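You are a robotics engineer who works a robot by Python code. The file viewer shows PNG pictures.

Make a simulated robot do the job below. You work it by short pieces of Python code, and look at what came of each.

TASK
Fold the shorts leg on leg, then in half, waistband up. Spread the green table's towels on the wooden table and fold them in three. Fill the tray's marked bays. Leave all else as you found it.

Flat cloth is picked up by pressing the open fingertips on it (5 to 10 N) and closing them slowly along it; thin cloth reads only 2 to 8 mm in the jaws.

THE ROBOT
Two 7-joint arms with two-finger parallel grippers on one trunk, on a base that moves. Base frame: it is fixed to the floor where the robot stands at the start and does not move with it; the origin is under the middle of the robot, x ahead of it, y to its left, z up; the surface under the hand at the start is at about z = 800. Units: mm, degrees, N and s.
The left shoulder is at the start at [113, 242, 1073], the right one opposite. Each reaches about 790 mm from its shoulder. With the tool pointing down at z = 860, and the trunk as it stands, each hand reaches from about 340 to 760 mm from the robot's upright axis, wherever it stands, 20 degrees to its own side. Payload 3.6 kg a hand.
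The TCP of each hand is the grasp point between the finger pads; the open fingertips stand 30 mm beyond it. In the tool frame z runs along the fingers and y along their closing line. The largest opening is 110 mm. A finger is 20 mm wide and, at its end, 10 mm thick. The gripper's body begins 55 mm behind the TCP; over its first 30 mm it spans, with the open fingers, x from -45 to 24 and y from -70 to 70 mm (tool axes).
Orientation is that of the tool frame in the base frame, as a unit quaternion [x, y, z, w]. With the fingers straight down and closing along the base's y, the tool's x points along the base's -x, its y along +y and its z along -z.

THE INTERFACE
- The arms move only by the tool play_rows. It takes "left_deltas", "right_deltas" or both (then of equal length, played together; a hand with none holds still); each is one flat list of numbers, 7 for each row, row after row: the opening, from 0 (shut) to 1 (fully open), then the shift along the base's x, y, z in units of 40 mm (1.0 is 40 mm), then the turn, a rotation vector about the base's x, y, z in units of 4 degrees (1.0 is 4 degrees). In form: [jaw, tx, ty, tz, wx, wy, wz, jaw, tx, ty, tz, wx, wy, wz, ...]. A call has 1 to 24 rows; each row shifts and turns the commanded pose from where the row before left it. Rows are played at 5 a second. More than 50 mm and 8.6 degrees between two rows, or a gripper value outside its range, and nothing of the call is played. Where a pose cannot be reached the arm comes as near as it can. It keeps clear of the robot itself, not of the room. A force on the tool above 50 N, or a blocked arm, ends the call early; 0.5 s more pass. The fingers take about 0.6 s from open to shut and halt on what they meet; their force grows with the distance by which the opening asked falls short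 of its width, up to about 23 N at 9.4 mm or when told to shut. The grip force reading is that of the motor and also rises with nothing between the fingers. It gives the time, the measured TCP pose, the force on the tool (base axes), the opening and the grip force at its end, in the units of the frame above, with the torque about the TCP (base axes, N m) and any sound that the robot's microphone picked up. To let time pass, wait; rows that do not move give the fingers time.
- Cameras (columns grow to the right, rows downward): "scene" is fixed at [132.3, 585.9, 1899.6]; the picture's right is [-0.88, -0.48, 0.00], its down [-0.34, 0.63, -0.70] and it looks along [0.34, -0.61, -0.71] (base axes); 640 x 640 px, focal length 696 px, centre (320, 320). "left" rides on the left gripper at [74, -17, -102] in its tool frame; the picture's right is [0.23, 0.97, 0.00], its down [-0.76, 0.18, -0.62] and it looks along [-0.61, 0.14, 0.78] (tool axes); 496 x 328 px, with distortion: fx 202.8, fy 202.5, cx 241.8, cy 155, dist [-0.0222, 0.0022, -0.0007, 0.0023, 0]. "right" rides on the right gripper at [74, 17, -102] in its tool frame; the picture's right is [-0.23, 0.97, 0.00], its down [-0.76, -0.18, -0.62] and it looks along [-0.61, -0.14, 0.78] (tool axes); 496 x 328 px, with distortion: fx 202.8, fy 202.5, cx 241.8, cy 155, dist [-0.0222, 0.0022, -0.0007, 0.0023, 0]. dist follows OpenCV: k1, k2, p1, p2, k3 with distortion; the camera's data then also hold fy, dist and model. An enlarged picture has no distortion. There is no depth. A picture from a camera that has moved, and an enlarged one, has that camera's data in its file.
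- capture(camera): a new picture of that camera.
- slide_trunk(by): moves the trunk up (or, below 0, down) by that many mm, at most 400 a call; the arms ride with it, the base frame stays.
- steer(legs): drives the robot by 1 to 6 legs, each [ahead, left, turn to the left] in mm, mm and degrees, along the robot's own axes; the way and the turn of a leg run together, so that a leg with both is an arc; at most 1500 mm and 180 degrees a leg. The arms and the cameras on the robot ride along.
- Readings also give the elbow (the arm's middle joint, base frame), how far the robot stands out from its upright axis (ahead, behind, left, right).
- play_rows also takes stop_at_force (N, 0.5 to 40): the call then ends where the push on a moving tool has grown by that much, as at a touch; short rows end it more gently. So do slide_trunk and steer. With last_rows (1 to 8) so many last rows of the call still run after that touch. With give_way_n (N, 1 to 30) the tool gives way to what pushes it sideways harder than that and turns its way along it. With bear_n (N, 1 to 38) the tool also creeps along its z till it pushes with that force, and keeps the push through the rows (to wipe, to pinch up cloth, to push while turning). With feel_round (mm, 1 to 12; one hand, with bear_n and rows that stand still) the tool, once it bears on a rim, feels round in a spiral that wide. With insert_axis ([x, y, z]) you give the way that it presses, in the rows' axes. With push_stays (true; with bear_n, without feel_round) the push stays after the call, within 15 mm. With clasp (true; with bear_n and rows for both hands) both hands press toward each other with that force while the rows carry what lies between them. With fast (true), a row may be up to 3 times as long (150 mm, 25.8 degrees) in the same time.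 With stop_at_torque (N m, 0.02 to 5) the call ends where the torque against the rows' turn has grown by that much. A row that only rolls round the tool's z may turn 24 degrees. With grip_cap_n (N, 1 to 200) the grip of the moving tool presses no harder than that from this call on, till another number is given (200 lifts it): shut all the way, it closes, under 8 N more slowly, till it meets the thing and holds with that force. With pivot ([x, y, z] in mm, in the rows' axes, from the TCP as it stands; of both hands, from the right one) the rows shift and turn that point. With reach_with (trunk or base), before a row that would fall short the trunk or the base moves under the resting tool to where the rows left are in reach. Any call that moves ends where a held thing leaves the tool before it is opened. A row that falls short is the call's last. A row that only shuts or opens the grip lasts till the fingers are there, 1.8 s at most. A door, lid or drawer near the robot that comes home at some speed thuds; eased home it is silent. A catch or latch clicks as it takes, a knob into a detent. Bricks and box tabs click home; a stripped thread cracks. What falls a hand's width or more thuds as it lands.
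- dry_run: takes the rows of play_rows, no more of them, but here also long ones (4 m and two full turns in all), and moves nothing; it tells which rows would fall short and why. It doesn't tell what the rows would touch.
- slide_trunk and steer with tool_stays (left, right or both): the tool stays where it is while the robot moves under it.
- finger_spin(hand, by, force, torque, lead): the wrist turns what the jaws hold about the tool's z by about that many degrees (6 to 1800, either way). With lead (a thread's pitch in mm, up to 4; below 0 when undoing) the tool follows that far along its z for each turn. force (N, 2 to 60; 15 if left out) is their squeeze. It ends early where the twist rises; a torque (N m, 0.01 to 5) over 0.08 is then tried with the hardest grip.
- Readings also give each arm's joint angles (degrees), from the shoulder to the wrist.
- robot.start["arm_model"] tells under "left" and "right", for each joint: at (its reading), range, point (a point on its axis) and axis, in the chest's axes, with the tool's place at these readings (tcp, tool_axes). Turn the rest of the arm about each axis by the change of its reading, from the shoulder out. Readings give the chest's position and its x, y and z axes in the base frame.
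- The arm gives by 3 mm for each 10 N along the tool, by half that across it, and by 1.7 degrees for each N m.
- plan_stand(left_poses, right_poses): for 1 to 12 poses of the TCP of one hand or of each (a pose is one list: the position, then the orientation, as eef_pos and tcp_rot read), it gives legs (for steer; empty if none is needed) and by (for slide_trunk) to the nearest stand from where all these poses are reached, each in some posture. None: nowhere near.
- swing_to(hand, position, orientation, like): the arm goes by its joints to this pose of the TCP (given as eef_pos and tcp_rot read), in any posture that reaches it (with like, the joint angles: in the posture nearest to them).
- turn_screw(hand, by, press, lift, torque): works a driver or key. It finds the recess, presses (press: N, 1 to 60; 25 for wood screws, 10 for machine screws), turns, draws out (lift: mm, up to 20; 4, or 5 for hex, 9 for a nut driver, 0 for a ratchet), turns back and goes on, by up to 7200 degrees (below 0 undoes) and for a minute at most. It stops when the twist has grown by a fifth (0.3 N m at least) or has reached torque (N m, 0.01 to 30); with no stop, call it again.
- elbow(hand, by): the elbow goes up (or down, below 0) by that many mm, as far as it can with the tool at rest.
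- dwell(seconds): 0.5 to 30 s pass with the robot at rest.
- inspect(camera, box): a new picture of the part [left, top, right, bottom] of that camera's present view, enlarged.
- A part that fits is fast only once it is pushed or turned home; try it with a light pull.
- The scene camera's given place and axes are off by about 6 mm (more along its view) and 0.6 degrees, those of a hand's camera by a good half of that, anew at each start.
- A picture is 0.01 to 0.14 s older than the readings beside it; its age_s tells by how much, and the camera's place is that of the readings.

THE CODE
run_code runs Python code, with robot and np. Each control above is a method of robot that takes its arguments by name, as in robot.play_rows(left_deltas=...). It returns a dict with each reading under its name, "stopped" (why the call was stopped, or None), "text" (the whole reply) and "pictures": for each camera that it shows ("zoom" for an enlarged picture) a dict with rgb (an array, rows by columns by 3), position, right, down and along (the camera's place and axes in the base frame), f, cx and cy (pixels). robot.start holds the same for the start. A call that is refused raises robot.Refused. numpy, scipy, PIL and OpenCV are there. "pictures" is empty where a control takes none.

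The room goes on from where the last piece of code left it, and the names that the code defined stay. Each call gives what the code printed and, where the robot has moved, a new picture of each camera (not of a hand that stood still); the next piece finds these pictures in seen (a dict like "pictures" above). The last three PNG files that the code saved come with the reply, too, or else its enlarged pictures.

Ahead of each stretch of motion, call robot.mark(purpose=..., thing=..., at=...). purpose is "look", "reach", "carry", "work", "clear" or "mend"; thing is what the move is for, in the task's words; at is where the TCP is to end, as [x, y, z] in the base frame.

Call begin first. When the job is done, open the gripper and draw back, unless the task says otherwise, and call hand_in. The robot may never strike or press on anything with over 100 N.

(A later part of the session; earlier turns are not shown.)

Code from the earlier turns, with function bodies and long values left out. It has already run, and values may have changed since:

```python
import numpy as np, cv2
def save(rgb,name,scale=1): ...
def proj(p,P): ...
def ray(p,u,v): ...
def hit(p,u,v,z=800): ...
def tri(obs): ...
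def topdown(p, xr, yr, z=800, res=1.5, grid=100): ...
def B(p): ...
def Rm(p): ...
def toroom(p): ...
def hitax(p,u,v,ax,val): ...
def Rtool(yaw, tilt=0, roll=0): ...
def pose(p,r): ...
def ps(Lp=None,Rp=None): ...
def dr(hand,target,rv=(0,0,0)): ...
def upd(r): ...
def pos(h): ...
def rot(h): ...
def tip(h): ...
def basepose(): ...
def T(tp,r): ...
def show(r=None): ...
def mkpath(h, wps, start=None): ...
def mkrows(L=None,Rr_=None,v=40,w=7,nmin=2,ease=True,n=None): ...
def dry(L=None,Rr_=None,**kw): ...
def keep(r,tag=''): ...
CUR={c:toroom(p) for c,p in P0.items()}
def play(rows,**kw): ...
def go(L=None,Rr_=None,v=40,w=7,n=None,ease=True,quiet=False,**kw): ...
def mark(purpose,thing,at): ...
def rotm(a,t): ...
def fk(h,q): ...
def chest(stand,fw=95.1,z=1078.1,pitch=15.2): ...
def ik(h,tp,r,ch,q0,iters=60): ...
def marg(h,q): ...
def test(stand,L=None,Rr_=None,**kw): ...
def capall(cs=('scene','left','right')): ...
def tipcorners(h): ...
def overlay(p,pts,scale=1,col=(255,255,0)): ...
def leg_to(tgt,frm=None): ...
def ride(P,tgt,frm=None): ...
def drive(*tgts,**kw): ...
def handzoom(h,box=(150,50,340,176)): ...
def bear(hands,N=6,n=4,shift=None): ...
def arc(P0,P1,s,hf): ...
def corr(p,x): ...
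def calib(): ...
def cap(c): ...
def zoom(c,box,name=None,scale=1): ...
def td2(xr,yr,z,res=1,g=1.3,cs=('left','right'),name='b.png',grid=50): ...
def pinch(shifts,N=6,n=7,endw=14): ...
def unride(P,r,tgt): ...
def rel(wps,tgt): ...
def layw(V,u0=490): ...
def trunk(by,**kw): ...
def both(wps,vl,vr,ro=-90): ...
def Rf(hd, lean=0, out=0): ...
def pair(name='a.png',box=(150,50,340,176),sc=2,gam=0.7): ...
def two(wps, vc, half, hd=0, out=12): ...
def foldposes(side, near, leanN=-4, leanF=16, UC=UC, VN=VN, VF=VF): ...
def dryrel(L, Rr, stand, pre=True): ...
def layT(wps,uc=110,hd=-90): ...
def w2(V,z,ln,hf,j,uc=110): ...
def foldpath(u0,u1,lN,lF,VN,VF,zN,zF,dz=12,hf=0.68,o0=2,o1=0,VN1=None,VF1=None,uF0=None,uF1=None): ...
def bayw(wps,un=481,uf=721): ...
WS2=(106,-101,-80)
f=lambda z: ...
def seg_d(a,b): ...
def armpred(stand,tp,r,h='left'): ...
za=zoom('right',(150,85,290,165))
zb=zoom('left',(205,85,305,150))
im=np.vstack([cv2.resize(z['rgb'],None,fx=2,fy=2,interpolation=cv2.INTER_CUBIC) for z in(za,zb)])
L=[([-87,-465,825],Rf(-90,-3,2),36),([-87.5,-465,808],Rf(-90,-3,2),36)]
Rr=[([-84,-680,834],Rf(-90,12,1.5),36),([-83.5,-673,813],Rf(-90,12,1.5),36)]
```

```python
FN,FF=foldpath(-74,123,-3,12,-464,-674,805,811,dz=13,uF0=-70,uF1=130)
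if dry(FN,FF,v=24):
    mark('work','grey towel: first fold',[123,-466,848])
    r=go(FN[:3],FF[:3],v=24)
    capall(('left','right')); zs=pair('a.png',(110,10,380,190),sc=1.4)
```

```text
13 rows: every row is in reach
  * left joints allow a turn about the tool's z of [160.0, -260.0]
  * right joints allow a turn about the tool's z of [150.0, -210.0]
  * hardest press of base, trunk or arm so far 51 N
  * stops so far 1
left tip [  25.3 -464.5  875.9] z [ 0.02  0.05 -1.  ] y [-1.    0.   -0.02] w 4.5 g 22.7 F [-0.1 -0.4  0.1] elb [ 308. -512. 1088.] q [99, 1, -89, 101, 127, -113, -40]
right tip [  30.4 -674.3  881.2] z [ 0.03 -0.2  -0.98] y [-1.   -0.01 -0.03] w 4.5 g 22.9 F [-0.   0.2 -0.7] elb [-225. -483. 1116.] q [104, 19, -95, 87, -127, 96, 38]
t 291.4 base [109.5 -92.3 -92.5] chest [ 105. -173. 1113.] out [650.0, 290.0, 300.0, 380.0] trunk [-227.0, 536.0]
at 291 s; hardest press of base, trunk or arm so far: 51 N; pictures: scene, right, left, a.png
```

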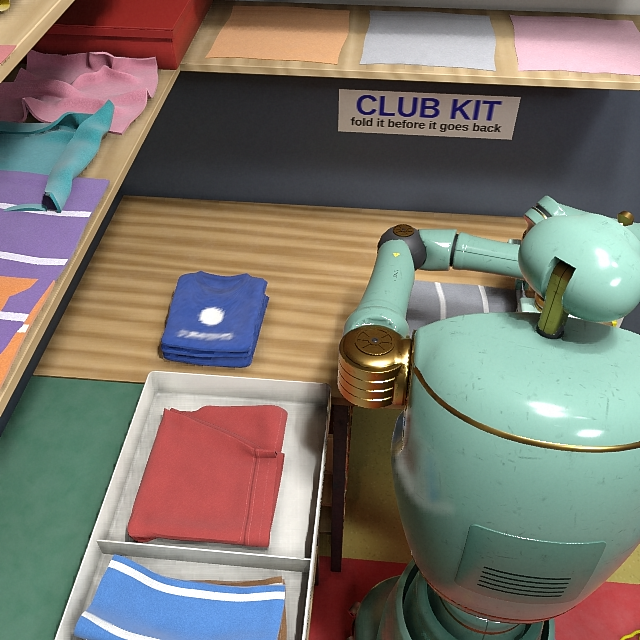

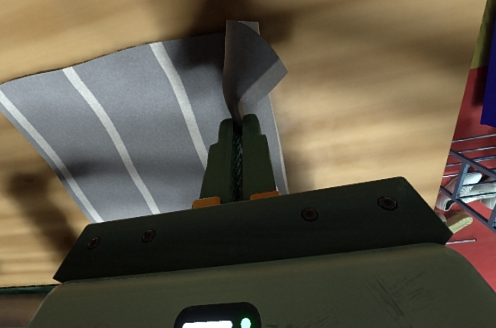

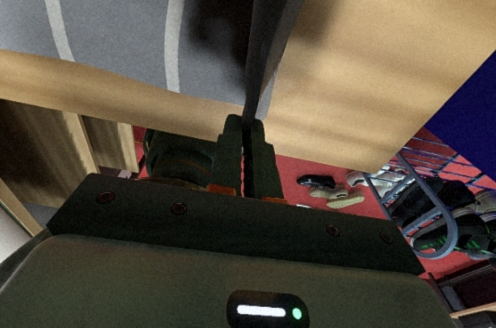

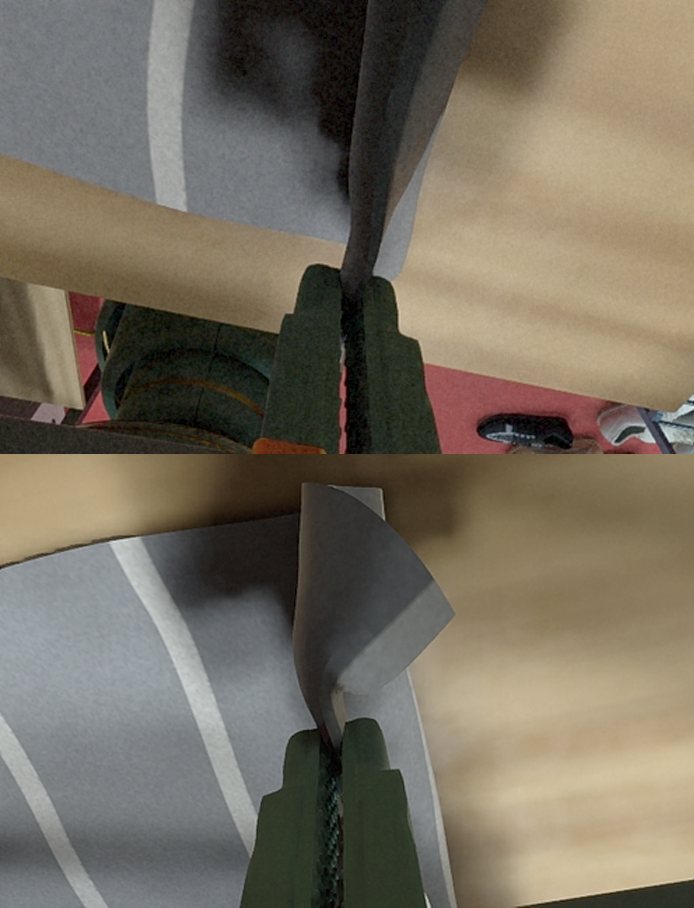

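```python
mark('work','grey towel: first fold',[123,-466,848])
r=go(FN[3:],FF[3:],v=22)
capall(('left','right')); zs=pair('a.png',(110,0,380,180),sc=1.6)
td2((-60,260),(-800,-400),812,res=1,g=1.3)
```

```text
* left joints allow a turn about the tool's z of [150.0, -270.0]
  * right joints allow a turn about the tool's z of [140.0, -220.0]
  * hardest press of base, trunk or arm so far 51 N
  * stops so far 1
left tip [ 123.1 -463.7  817.8] z [ 0.    0.05 -1.  ] y [-1.  0. -0.] w 4.5 g 23.1 F [-0.3 -0.5  0. ] elb [ 410. -500. 1038.] q [89, 20, -91, 118, 115, -111, -44]
right tip [ 130.6 -673.8  824.2] z [-0.   -0.21 -0.98] y [-1.  0. -0.] w 4.5 g 23.1 F [0.2 0.7 0.2] elb [-123. -493. 1082.] q [98, 0, -97, 70, -131, 92, 43]
t 293.3 base [109.5 -92.3 -92.5] chest [ 106. -173. 1114.] out [640.0, 290.0, 370.0, 300.0] trunk [-227.0, 536.0]
at 294 s; hardest press of base, trunk or arm so far: 51 N; pictures: scene, right, left, a.png, b.png
```

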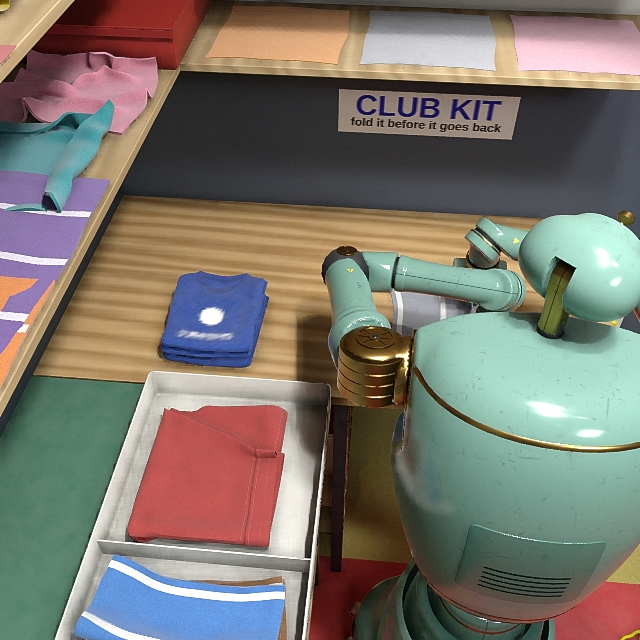

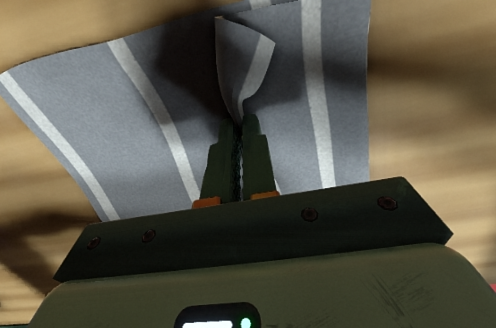

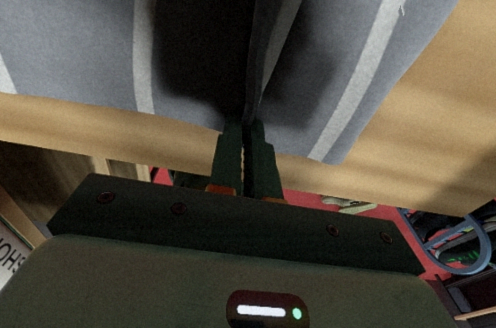

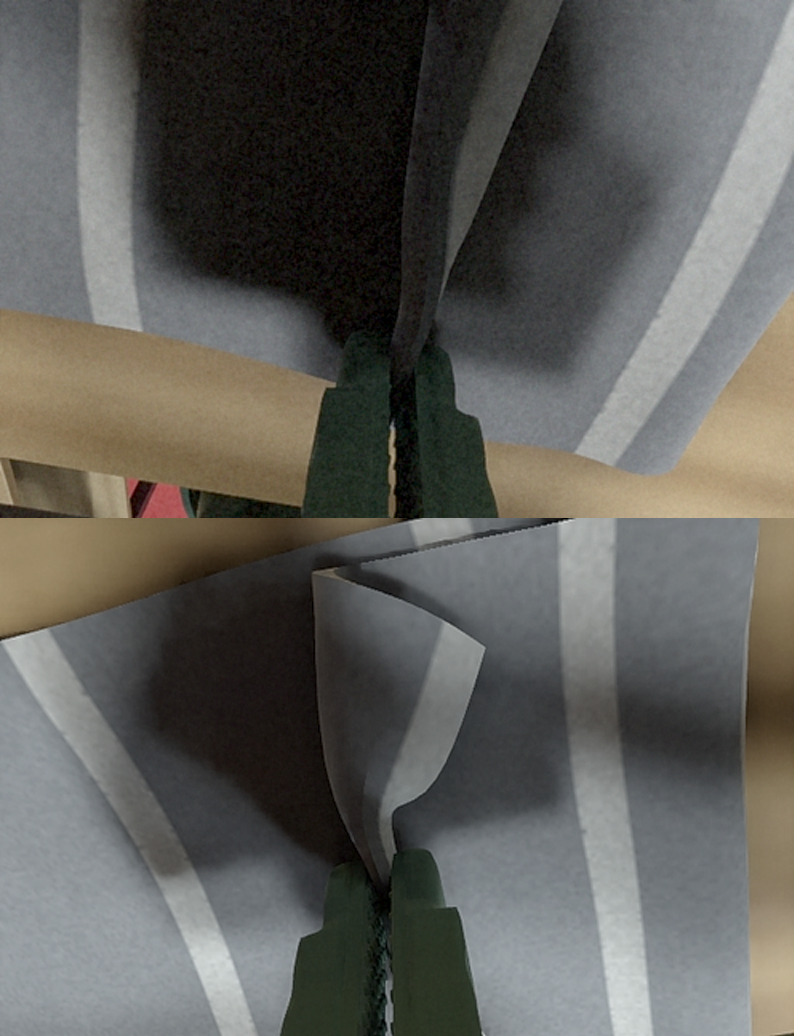

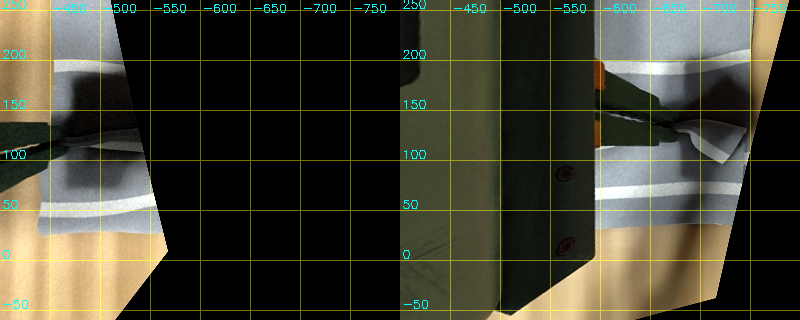

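```python
L=[([135,-464,818],Rf(-90,-3,0),26),([166,-464,818],Rf(-90,-3,0),26),([172,-465,850],Rf(-90,-3,0),32)]
Rr=[([142,-678,825],Rf(-90,13,0),26),([176,-700,825],Rf(-90,15,0),26),([184,-708,857],Rf(-90,17,0),32)]
if dry(L,Rr,v=14):
    mark('work','grey towel: smooth the first fold',[172,-466,880])
    r=go(L,Rr,v=14)
    capall(('left','right')); zs=pair('a.png',(130,10,400,190),sc=1.6)
    td2((-60,340),(-800,-400),811,res=1,g=1.3)
```

```text
9 rows: every row is in reach
  * left joints allow a turn about the tool's z of [160.0, -270.0]
  * right joints allow a turn about the tool's z of [140.0, -210.0]
  * hardest press of base, trunk or arm so far 51 N
  * stops so far 1
left tip [ 172.2 -465.9  850. ] z [-0.01  0.05 -1.  ] y [-1.   -0.01  0.01] w 32.6 g 0.0 F [-0.2 -0.2 -0.4] elb [ 462. -489. 1066.] q [94, 29, -89, 126, 120, -111, -45]
right tip [ 183.8 -708.3  856.4] z [-0.01 -0.29 -0.96] y [-1.    0.    0.01] w 31.5 g 0.0 F [ 0.2 -0.1 -0.9] elb [ -53. -483. 1097.] q [101, -12, -97, 52, -130, 92, 37]
t 296.2 base [109.5 -92.3 -92.5] chest [ 106. -173. 1114.] out [660.0, 290.0, 430.0, 300.0] trunk [-227.0, 536.0]
at 296 s; hardest press of base, trunk or arm so far: 51 N; pictures: scene, right, left, a.png, b.png
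```

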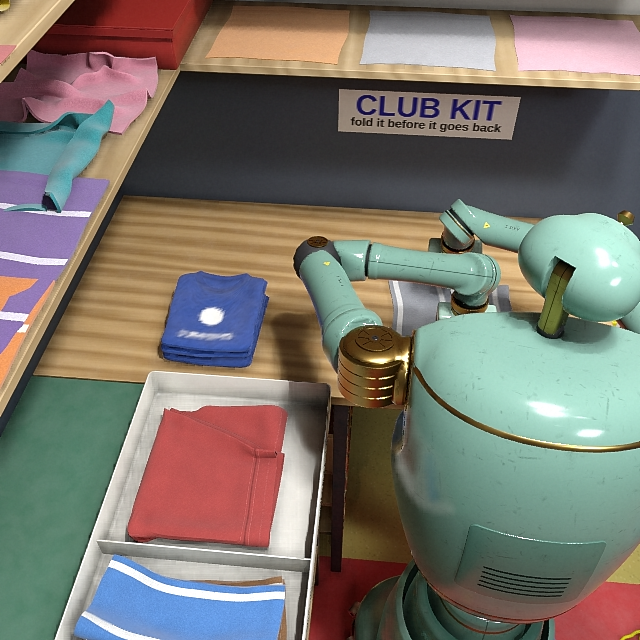

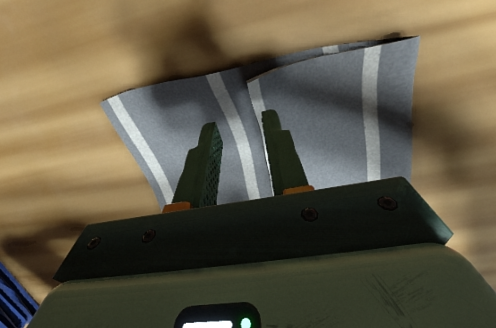

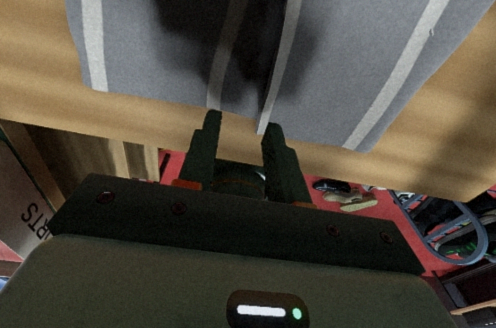

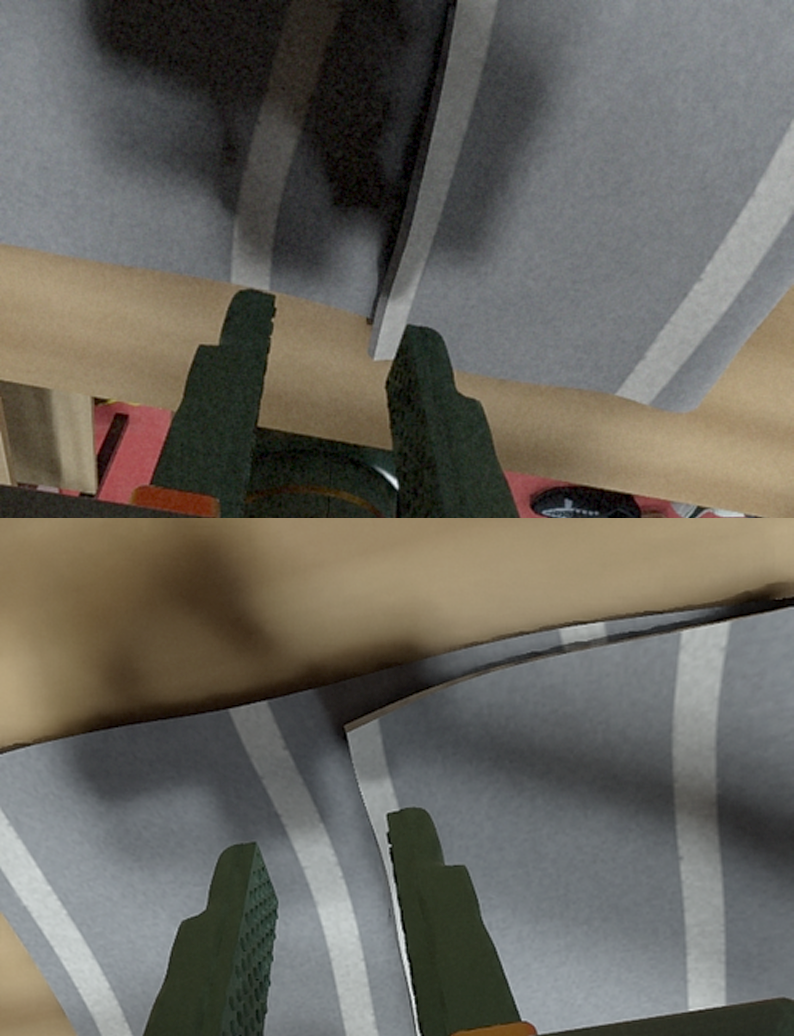

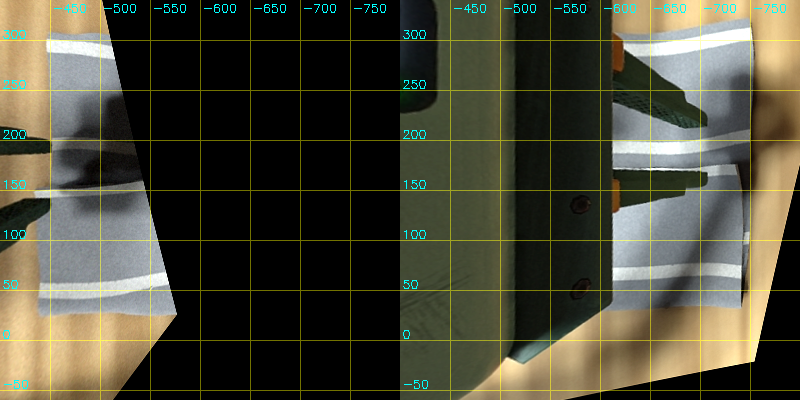

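```python
print(WS2)
mark('reach','grey towel: left end',[293,-467,875])
r=drive((110,-101,-80))
L=[([292,-465,842],Rf(-90,-3,-2),36)]
Rr=[([301,-724,848],Rf(-90,22,-0.5),36)]
if not r['stopped'] and dry(L,Rr,v=26):
    r=go(L,Rr,v=26)
    capall(('left','right'))
    zs=pair('a.png')
    m1=topdown(zs[0],(240,360),(-530,-410),z=806,res=0.3,grid=20); m2=topdown(zs[1],(240,360),(-790,-670),z=810,res=0.3,grid=20)
    save(np.clip(np.hstack([m1*1.5,m2*1.3]),0,255).astype(np.uint8),'b.png')
```

```text
(106, -101, -80)
  * hardest press of base, trunk or arm so far 51 N
  * stops so far 1
left tip [ 250.6 -452.1  849.9] z [-0.02  0.05 -1.  ] y [-0.98 -0.22  0.01] w 32.6 g 0.1 F [-0.2 -0.4 -0.3] elb [ 539. -413. 1065.] q [94, 29, -89, 126, 120, -111, -45]
right tip [ 313.9 -686.5  856.3] z [ 0.05 -0.28 -0.96] y [-0.98 -0.21  0.01] w 31.5 g 0.1 F [ 0.   0.1 -0.3] elb [  34. -518. 1097.] q [101, -12, -97, 52, -130, 92, 37]
t 297.6 base [ 107.2 -102.6  -80.1] chest [ 124. -180. 1114.] out [660.0, 310.0, 430.0, 300.0] trunk [-228.0, 535.0]
2 rows: every row is in reach
  * left joints allow a turn about the tool's z of [130.0, -270.0]
  * right joints allow a turn about the tool's z of [130.0, -220.0]
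  * hardest press of base, trunk or arm so far 51 N
  * stops so far 1
left tip [ 292.  -465.   842.3] z [-0.03  0.05 -1.  ] y [-1.   -0.    0.03] w 35.5 g 0.1 F [-0.4 -0.3 -0.2] elb [ 573. -383. 1050.] q [89, 38, -85, 125, 120, -113, -66]
right tip [ 300.3 -723.7  848.3] z [-0.01 -0.38 -0.93] y [-1.    0.    0.01] w 35.5 g 0.0 F [-0.1 -0.2 -0.7] elb [  47. -509. 1089.] q [100, -15, -99, 44, -135, 90, 47]
t 298.9 base [ 107.2 -102.6  -80.1] chest [ 123. -180. 1114.] out [680.0, 310.0, 470.0, 310.0] trunk [-228.0, 535.0]
at 299 s; hardest press of base, trunk or arm so far: 51 N; pictures: scene, right, left, a.png, b.png
```

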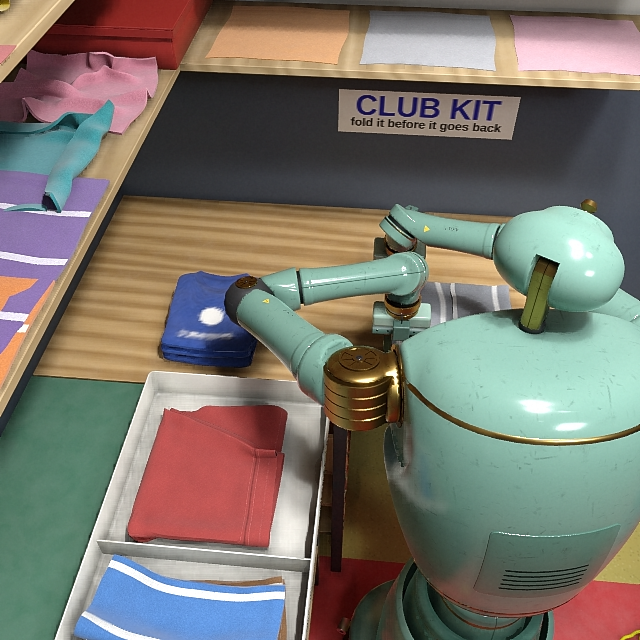

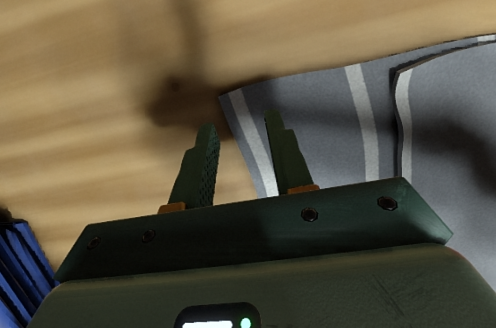

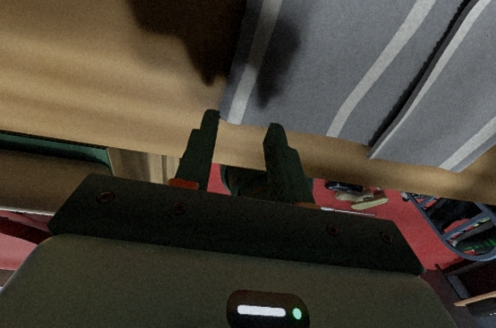

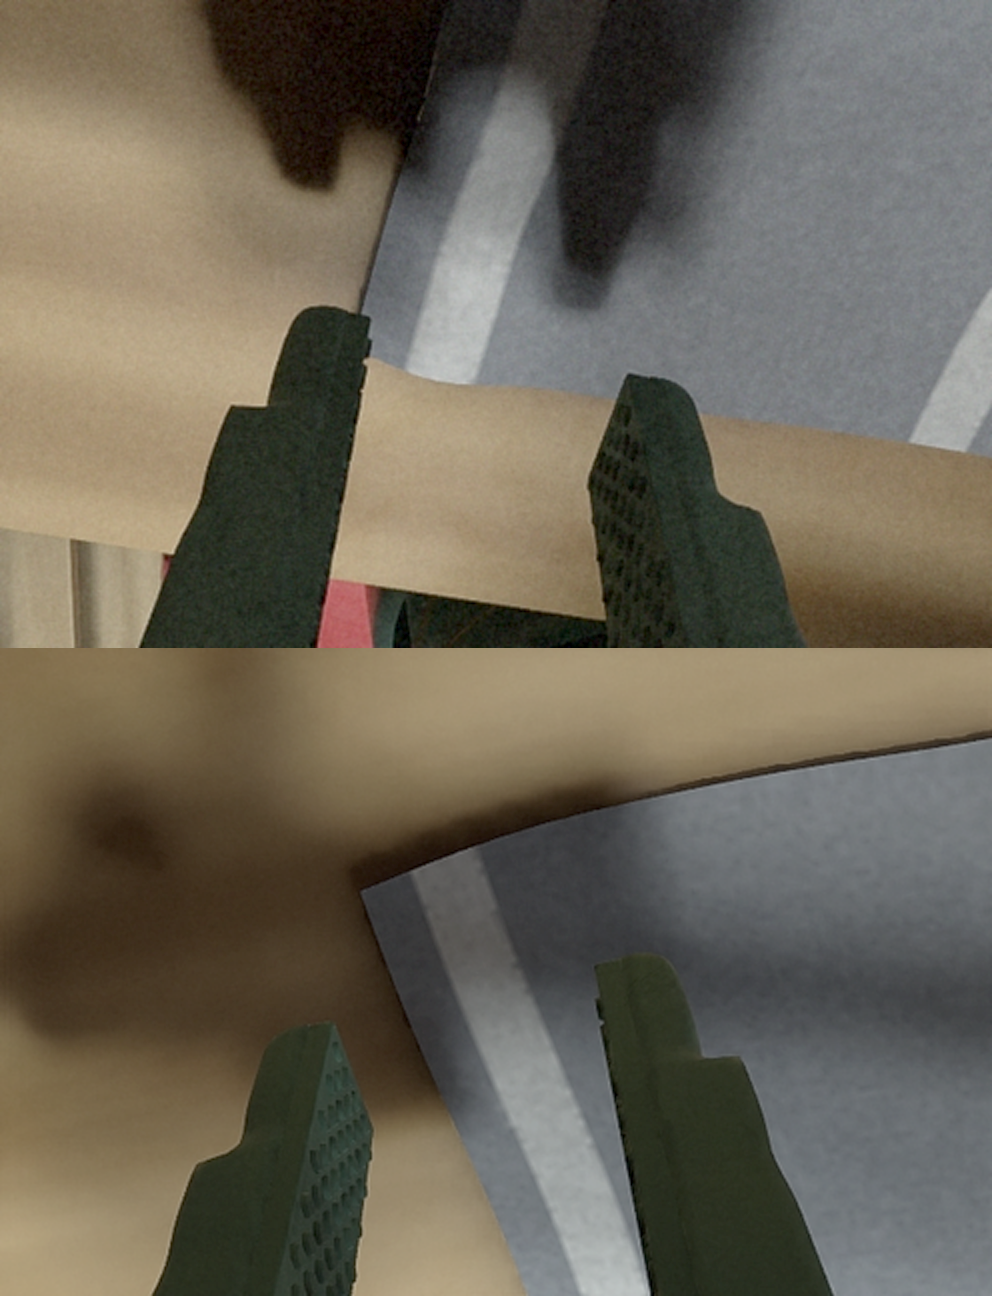

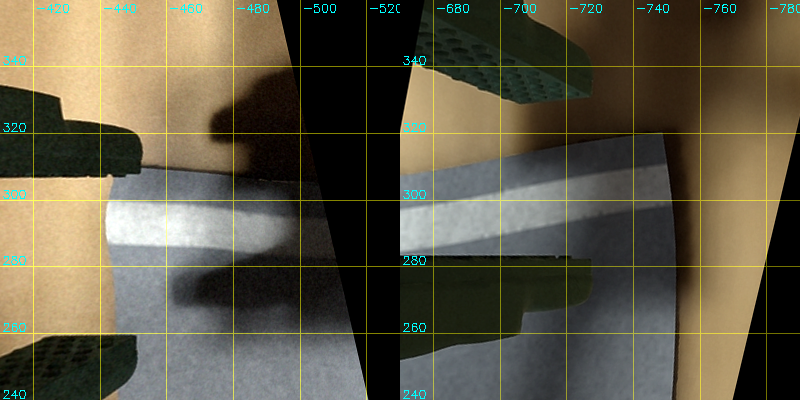

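```python
L=[([294,-467,824],Rf(-90,-3,-2),36),([294,-467,808],Rf(-90,-3,-2),36)]
Rr=[([302,-728,830],Rf(-90,22,-0.5),36),([302.5,-729,814],Rf(-90,22,-0.5),36)]
if dry(L,Rr,v=18):
    mark('reach','grey towel: left end',[295,-469,837])
    r=go(L,Rr,v=18,quiet=True)
    r=bear(['left','right'],6,4); show(r)
    capall(('left','right')); zs=pair('a.png')
    if not r['stopped']:
        r=pinch({'left':[-14,0,0],'right':[-14,0,0]},N=6,n=5,endw=14); show(r)
        capall(('left','right')); zs=pair('b.png')
```

```text
2 rows: every row is in reach
  * left_mean force [0.26, -0.89, 2.85]
  * right_mean force [-0.15, 0.08, 2.43]
  * left joints allow a turn about the tool's z of [110.0, -250.0]
  * right joints allow a turn about the tool's z of [130.0, -220.0]
  * hardest press of base, trunk or arm so far 51 N
  * stops so far 1
left tip [ 293.5 -466.6  804.3] z [-0.04  0.05 -1.  ] y [-1.   -0.    0.04] w 35.5 g 0.1 F [0.2 0.5 6.5] elb [ 573. -374. 1022.] q [83, 38, -86, 123, 112, -110, -69]
right tip [ 303.5 -731.   809.9] z [-0.01 -0.37 -0.93] y [-1.    0.    0.01] w 35.4 g 0.0 F [ 0.9 -0.1  5.2] elb [  69. -492. 1064.] q [94, -20, -99, 32, -134, 85, 43]
t 301.0 base [ 107.2 -102.6  -80.1] chest [ 123. -179. 1115.] out [690.0, 310.0, 470.0, 310.0] trunk [-228.0, 535.0]
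  * left joints allow a turn about the tool's z of [130.0, -250.0]
  * right joints allow a turn about the tool's z of [130.0, -220.0]
  * hardest press of base, trunk or arm so far 51 N
  * stops so far 1
left tip [ 279.9 -466.7  805. ] z [-0.03  0.05 -1.  ] y [-1.   -0.01  0.03] w 4.6 g 22.1 F [1.2 0.3 6.1] elb [ 561. -384. 1023.] q [84, 35, -86, 122, 112, -111, -67]
right tip [ 290.7 -730.7  810.2] z [-0.01 -0.37 -0.93] y [-1.    0.    0.01] w 3.5 g 23.2 F [ 2.6 -0.   7.1] elb [  45. -508. 1067.] q [95, -15, -100, 41, -135, 85, 47]
t 302.7 base [ 107.2 -102.6  -80.1] chest [ 123. -179. 1115.] out [680.0, 310.0, 460.0, 310.0] trunk [-228.0, 535.0]
at 303 s; hardest press of base, trunk or arm so far: 51 N; pictures: scene, right, left, a.png, b.png
```

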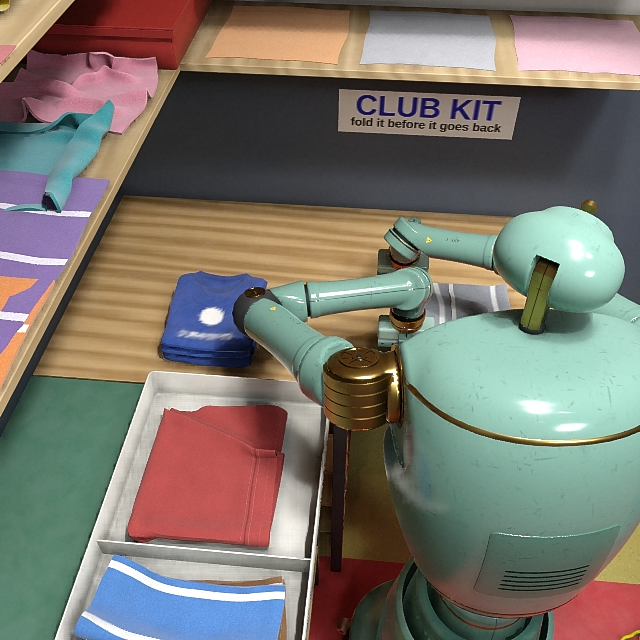

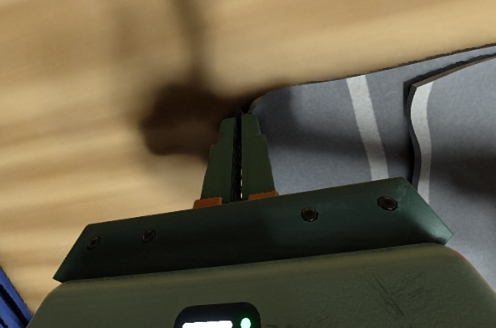

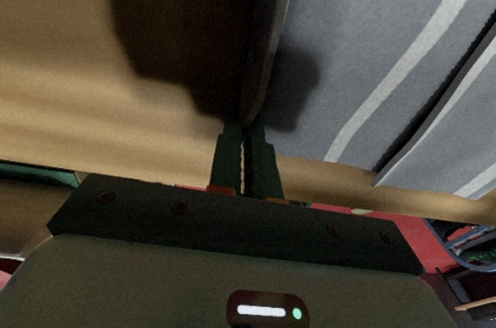

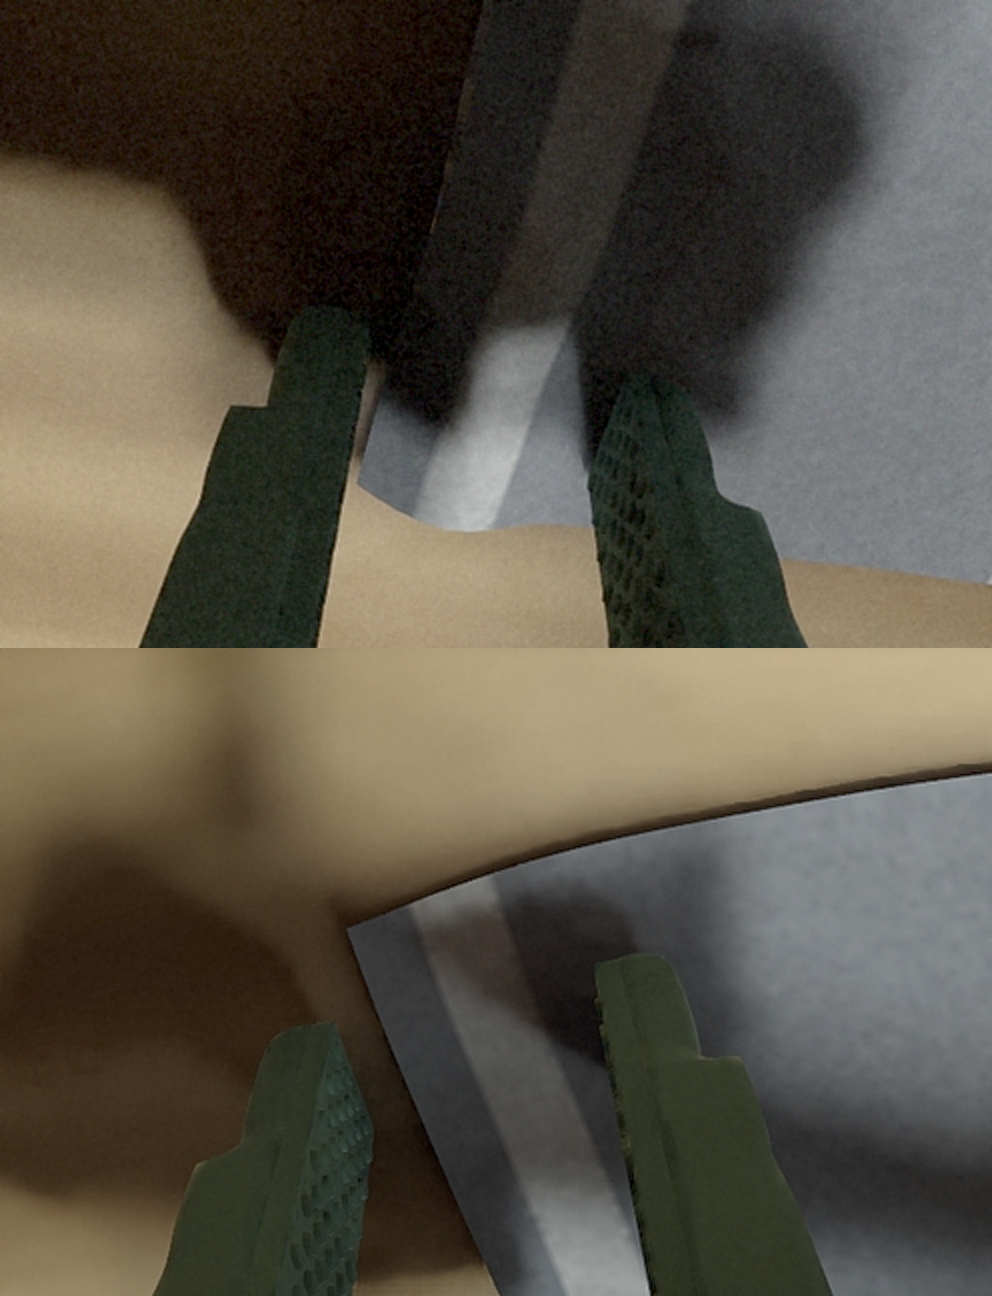

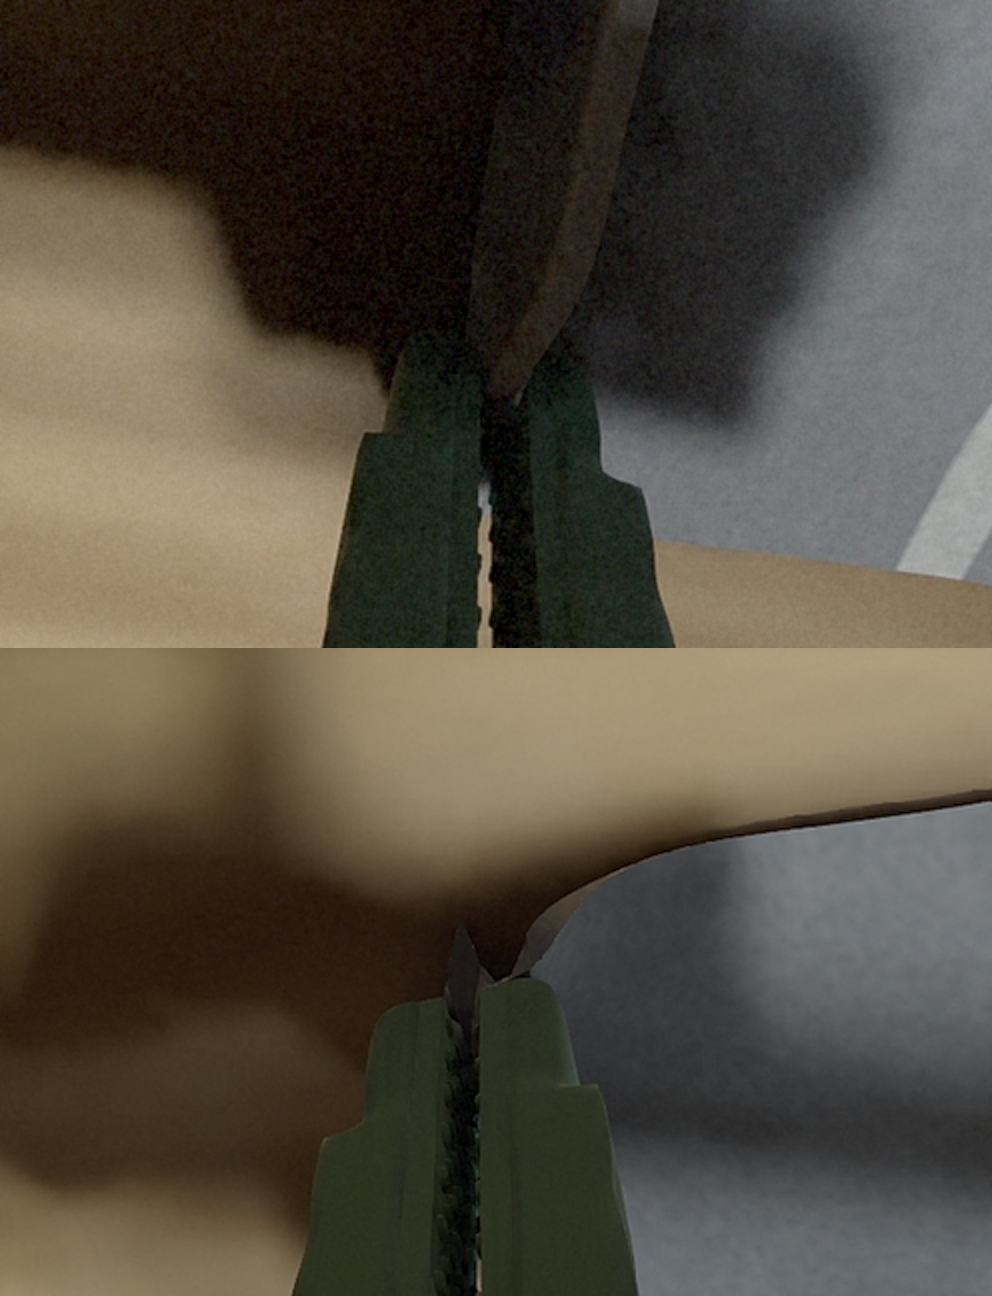

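```python
FN,FF=foldpath(280,65,-3,21,-466.5,-730.5,804,810,dz=18,o0=-2,o1=0,uF0=290.5,uF1=74,VN1=-465,VF1=-729)
if dry(FN,FF,v=24):
    mark('work','grey towel: second fold',[65,-467,852])
    r=go(FN,FF,v=24)
    capall(('left','right')); zs=pair('a.png',(110,30,380,210),sc=1.4)
    td2((-60,260),(-800,-400),812,res=1,g=1.3)
```

```text
14 rows: every row is in reach
  * left joints allow a turn about the tool's z of [140.0, -260.0]
  * right joints allow a turn about the tool's z of [130.0, -240.0]
  * hardest press of base, trunk or arm so far 51 N
  * stops so far 1
left tip [  65.4 -464.5  818.9] z [-0.01  0.05 -1.  ] y [-1.    0.    0.01] w 4.5 g 22.1 F [-0.  -2.2  0.3] elb [ 356. -463. 1044.] q [91, -6, -92, 97, 116, -109, -52]
right tip [  72.  -729.6  825.2] z [-0.   -0.36 -0.93] y [-1.  0.  0.] w 3.5 g 23.2 F [ 0.5  1.2 -0.1] elb [-188. -544. 1095.] q [101, 29, -102, 93, -138, 86, 54]
t 306.6 base [ 107.2 -102.6  -80.1] chest [ 123. -180. 1114.] out [650.0, 310.0, 300.0, 440.0] trunk [-228.0, 535.0]
at 307 s; hardest press of base, trunk or arm so far: 51 N; pictures: scene, right, left, a.png, b.png
```

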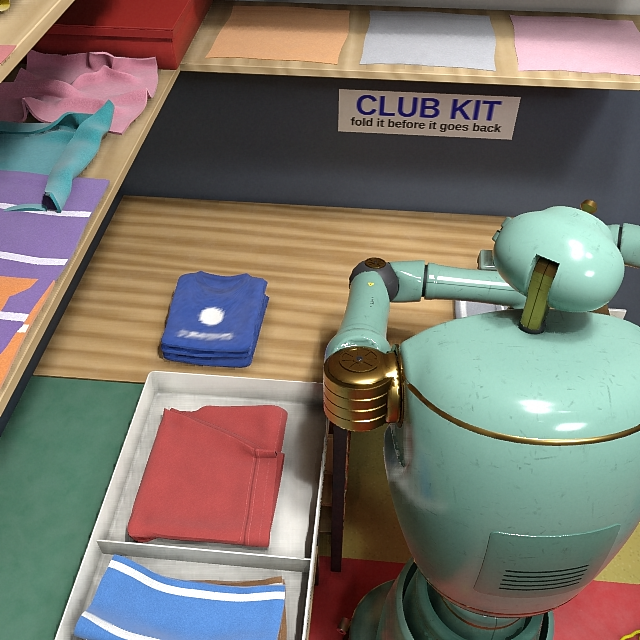

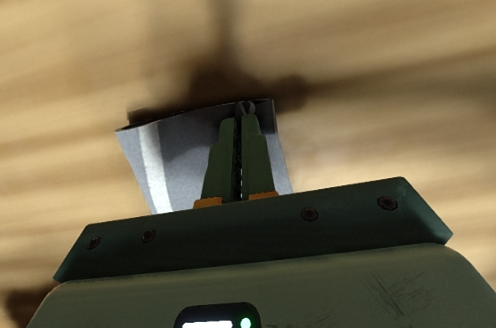

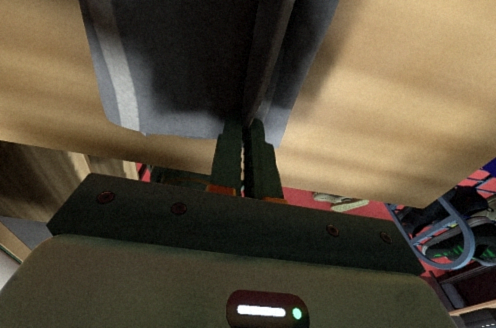

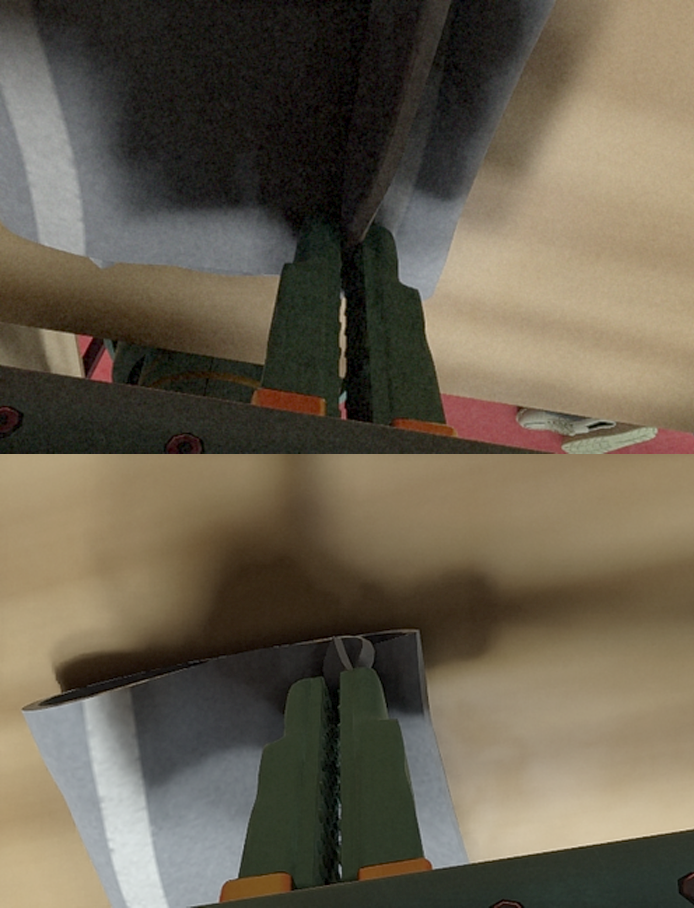

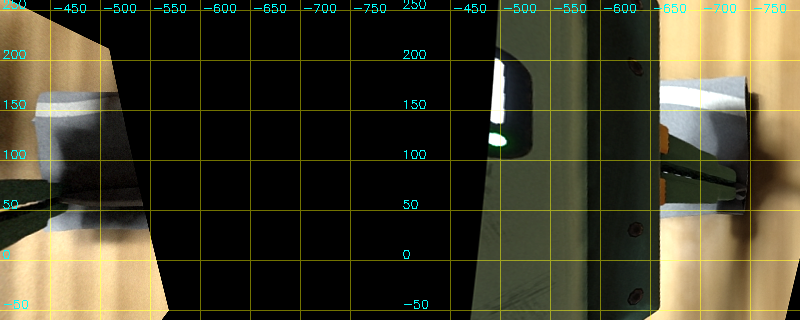

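```python
L=[([54,-465,820],Rf(-90,-3,0),26),([21,-465,820],Rf(-90,-3,0),26),([18,-467,845],Rf(-90,-3,2),40),([46,-473,856],Rf(-90,-3,5),50)]
Rr=[([63,-729,827],Rf(-90,21,0),26),([32,-729,827],Rf(-90,21,0),26),([29,-725,850],Rf(-90,18,2),40),([60,-716,860],Rf(-90,14,5),50)]
if dry(L,Rr,v=14):
    mark('work','grey towel: smooth the folded end',[44,-474,886])
    r=go(L,Rr,v=14)
    capall()
    zs=pair('c.png',(110,30,380,210),sc=1.4)
    m1=topdown(zs[0],(-20,200),(-560,-420),z=809,res=0.4,grid=20); m2=topdown(zs[1],(-20,200),(-770,-630),z=814,res=0.4,grid=20)
    save(np.clip(np.hstack([m1*1.5,m2*1.3]),0,255).astype(np.uint8),'b.png')
```

```text
10 rows: every row is in reach
  * left joints allow a turn about the tool's z of [150.0, -250.0]
  * right joints allow a turn about the tool's z of [150.0, -230.0]
  * hardest press of base, trunk or arm so far 51 N
  * stops so far 1
left tip [  45.4 -473.   856.1] z [ 0.09  0.05 -0.99] y [-1.    0.01 -0.09] w 48.6 g 0.1 F [-0.5 -0.1 -0.2] elb [ 315. -466. 1085.] q [98, -14, -92, 88, 127, -114, -50]
right tip [  59.6 -716.8  859.6] z [ 0.09 -0.24 -0.97] y [-1.   -0.02 -0.09] w 48.3 g 0.0 F [ 0.1  0.3 -0.5] elb [-217. -536. 1107.] q [103, 35, -97, 94, -128, 88, 46]
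t 309.1 base [ 107.2 -102.6  -80.1] chest [ 123. -180. 1114.] out [650.0, 310.0, 310.0, 460.0] trunk [-228.0, 535.0]
at 309 s; hardest press of base, trunk or arm so far: 51 N; pictures: scene, right, left, c.png, b.png
```

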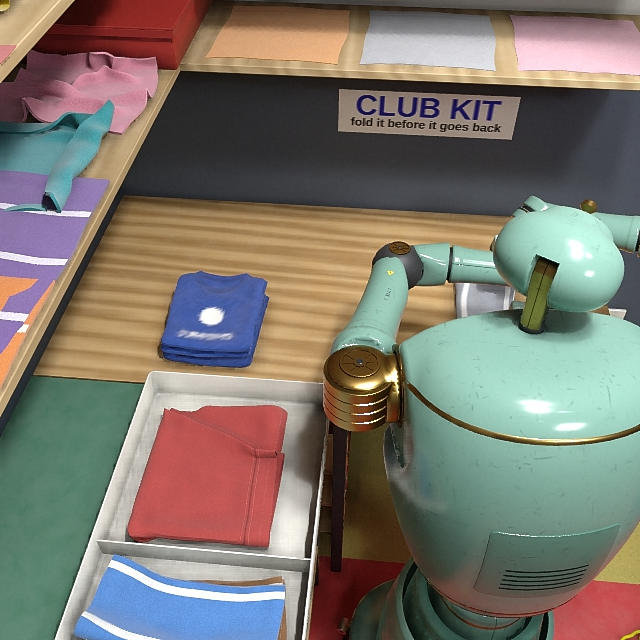

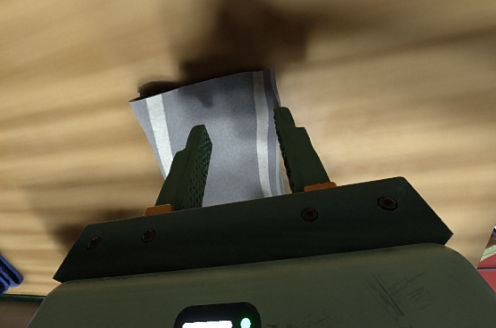

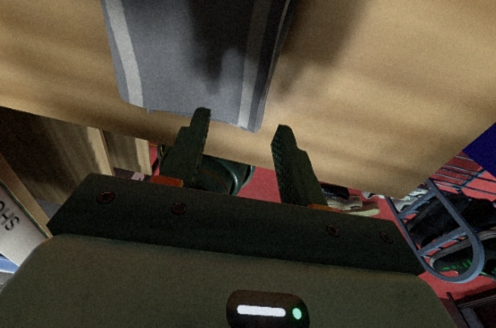

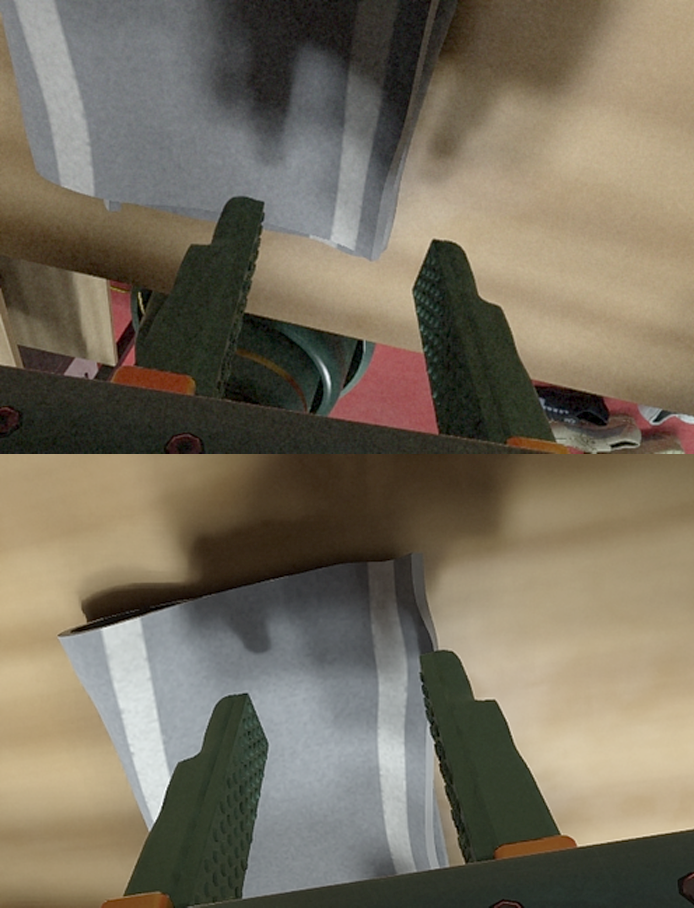

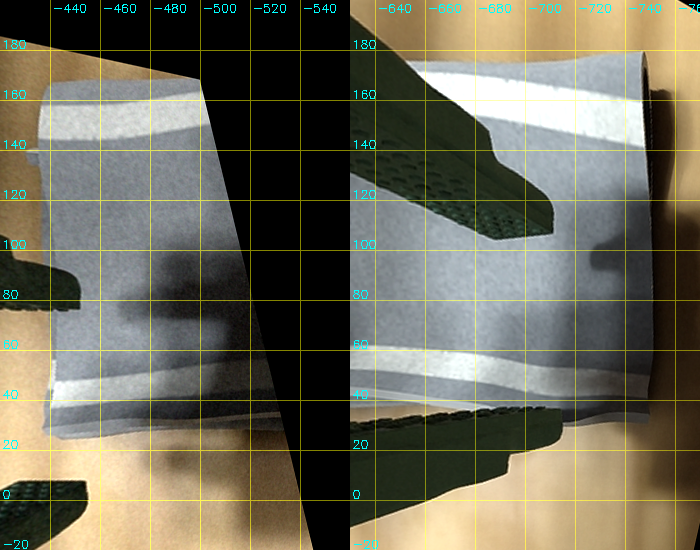

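```python
L=[([49,-473,834],Rf(-90,-3,5),50),([49,-473,811],Rf(-90,-3,5),50)]
Rr=[([54,-717,839],Rf(-90,12,5),56),([54,-717,816],Rf(-90,12,5),56)]
if dry(L,Rr,v=16):
    mark('reach','folded grey towel',[47,-474,840])
    r=go(L,Rr,v=16,quiet=True)
    r=bear(['left','right'],7,4); show(r)
    capall(('left','right')); zs=pair('a.png')
    if not r['stopped']:
        r=pinch({'left':[18,0,0],'right':[22,0,0]},N=7,n=6,endw=18); show(r)
        capall(('left','right')); zs=pair('b.png')
```

```text
5 rows: every row is in reach
  * left_mean force [0.6, -0.79, 3.13]
  * right_mean force [-0.98, 0.88, 3.27]
  * left joints allow a turn about the tool's z of [140.0, -240.0]
  * right joints allow a turn about the tool's z of [150.0, -220.0]
  * hardest press of base, trunk or arm so far 51 N
  * stops so far 1
left tip [  49.7 -472.4  807.3] z [ 0.1   0.05 -0.99] y [-0.99  0.01 -0.1 ] w 48.8 g 0.6 F [-0.  -2.2  5.5] elb [ 315. -460. 1047.] q [91, -13, -95, 87, 119, -113, -52]
right tip [  55.  -717.5  812.4] z [ 0.09 -0.21 -0.97] y [-1.   -0.02 -0.09] w 56.2 g 0.1 F [-1.1  1.2  5.3] elb [-215. -534. 1081.] q [97, 34, -98, 91, -128, 83, 45]
t 311.8 base [ 107.2 -102.6  -80.1] chest [ 123. -179. 1115.] out [660.0, 310.0, 310.0, 460.0] trunk [-228.0, 535.0]
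  * left joints allow a turn about the tool's z of [140.0, -250.0]
  * right joints allow a turn about the tool's z of [150.0, -230.0]
  * hardest press of base, trunk or arm so far 51 N
  * stops so far 1
left tip [  67.7 -472.8  808.6] z [ 0.1   0.04 -0.99] y [-1.    0.01 -0.1 ] w 15.5 g 16.7 F [-1.9 -3.5  7.7] elb [ 335. -463. 1048.] q [91, -10, -95, 91, 118, -113, -52]
right tip [  77.2 -716.9  815.7] z [ 0.09 -0.21 -0.97] y [-1.   -0.02 -0.09] w 8.3 g 16.1 F [-1.3  1.6  9.3] elb [-195. -541. 1082.] q [98, 30, -97, 88, -128, 84, 46]
t 313.9 base [ 107.2 -102.6  -80.1] chest [ 123. -179. 1115.] out [660.0, 310.0, 300.0, 440.0] trunk [-228.0, 535.0]
at 314 s; hardest press of base, trunk or arm so far: 51 N; pictures: scene, right, left, a.png, b.png
```

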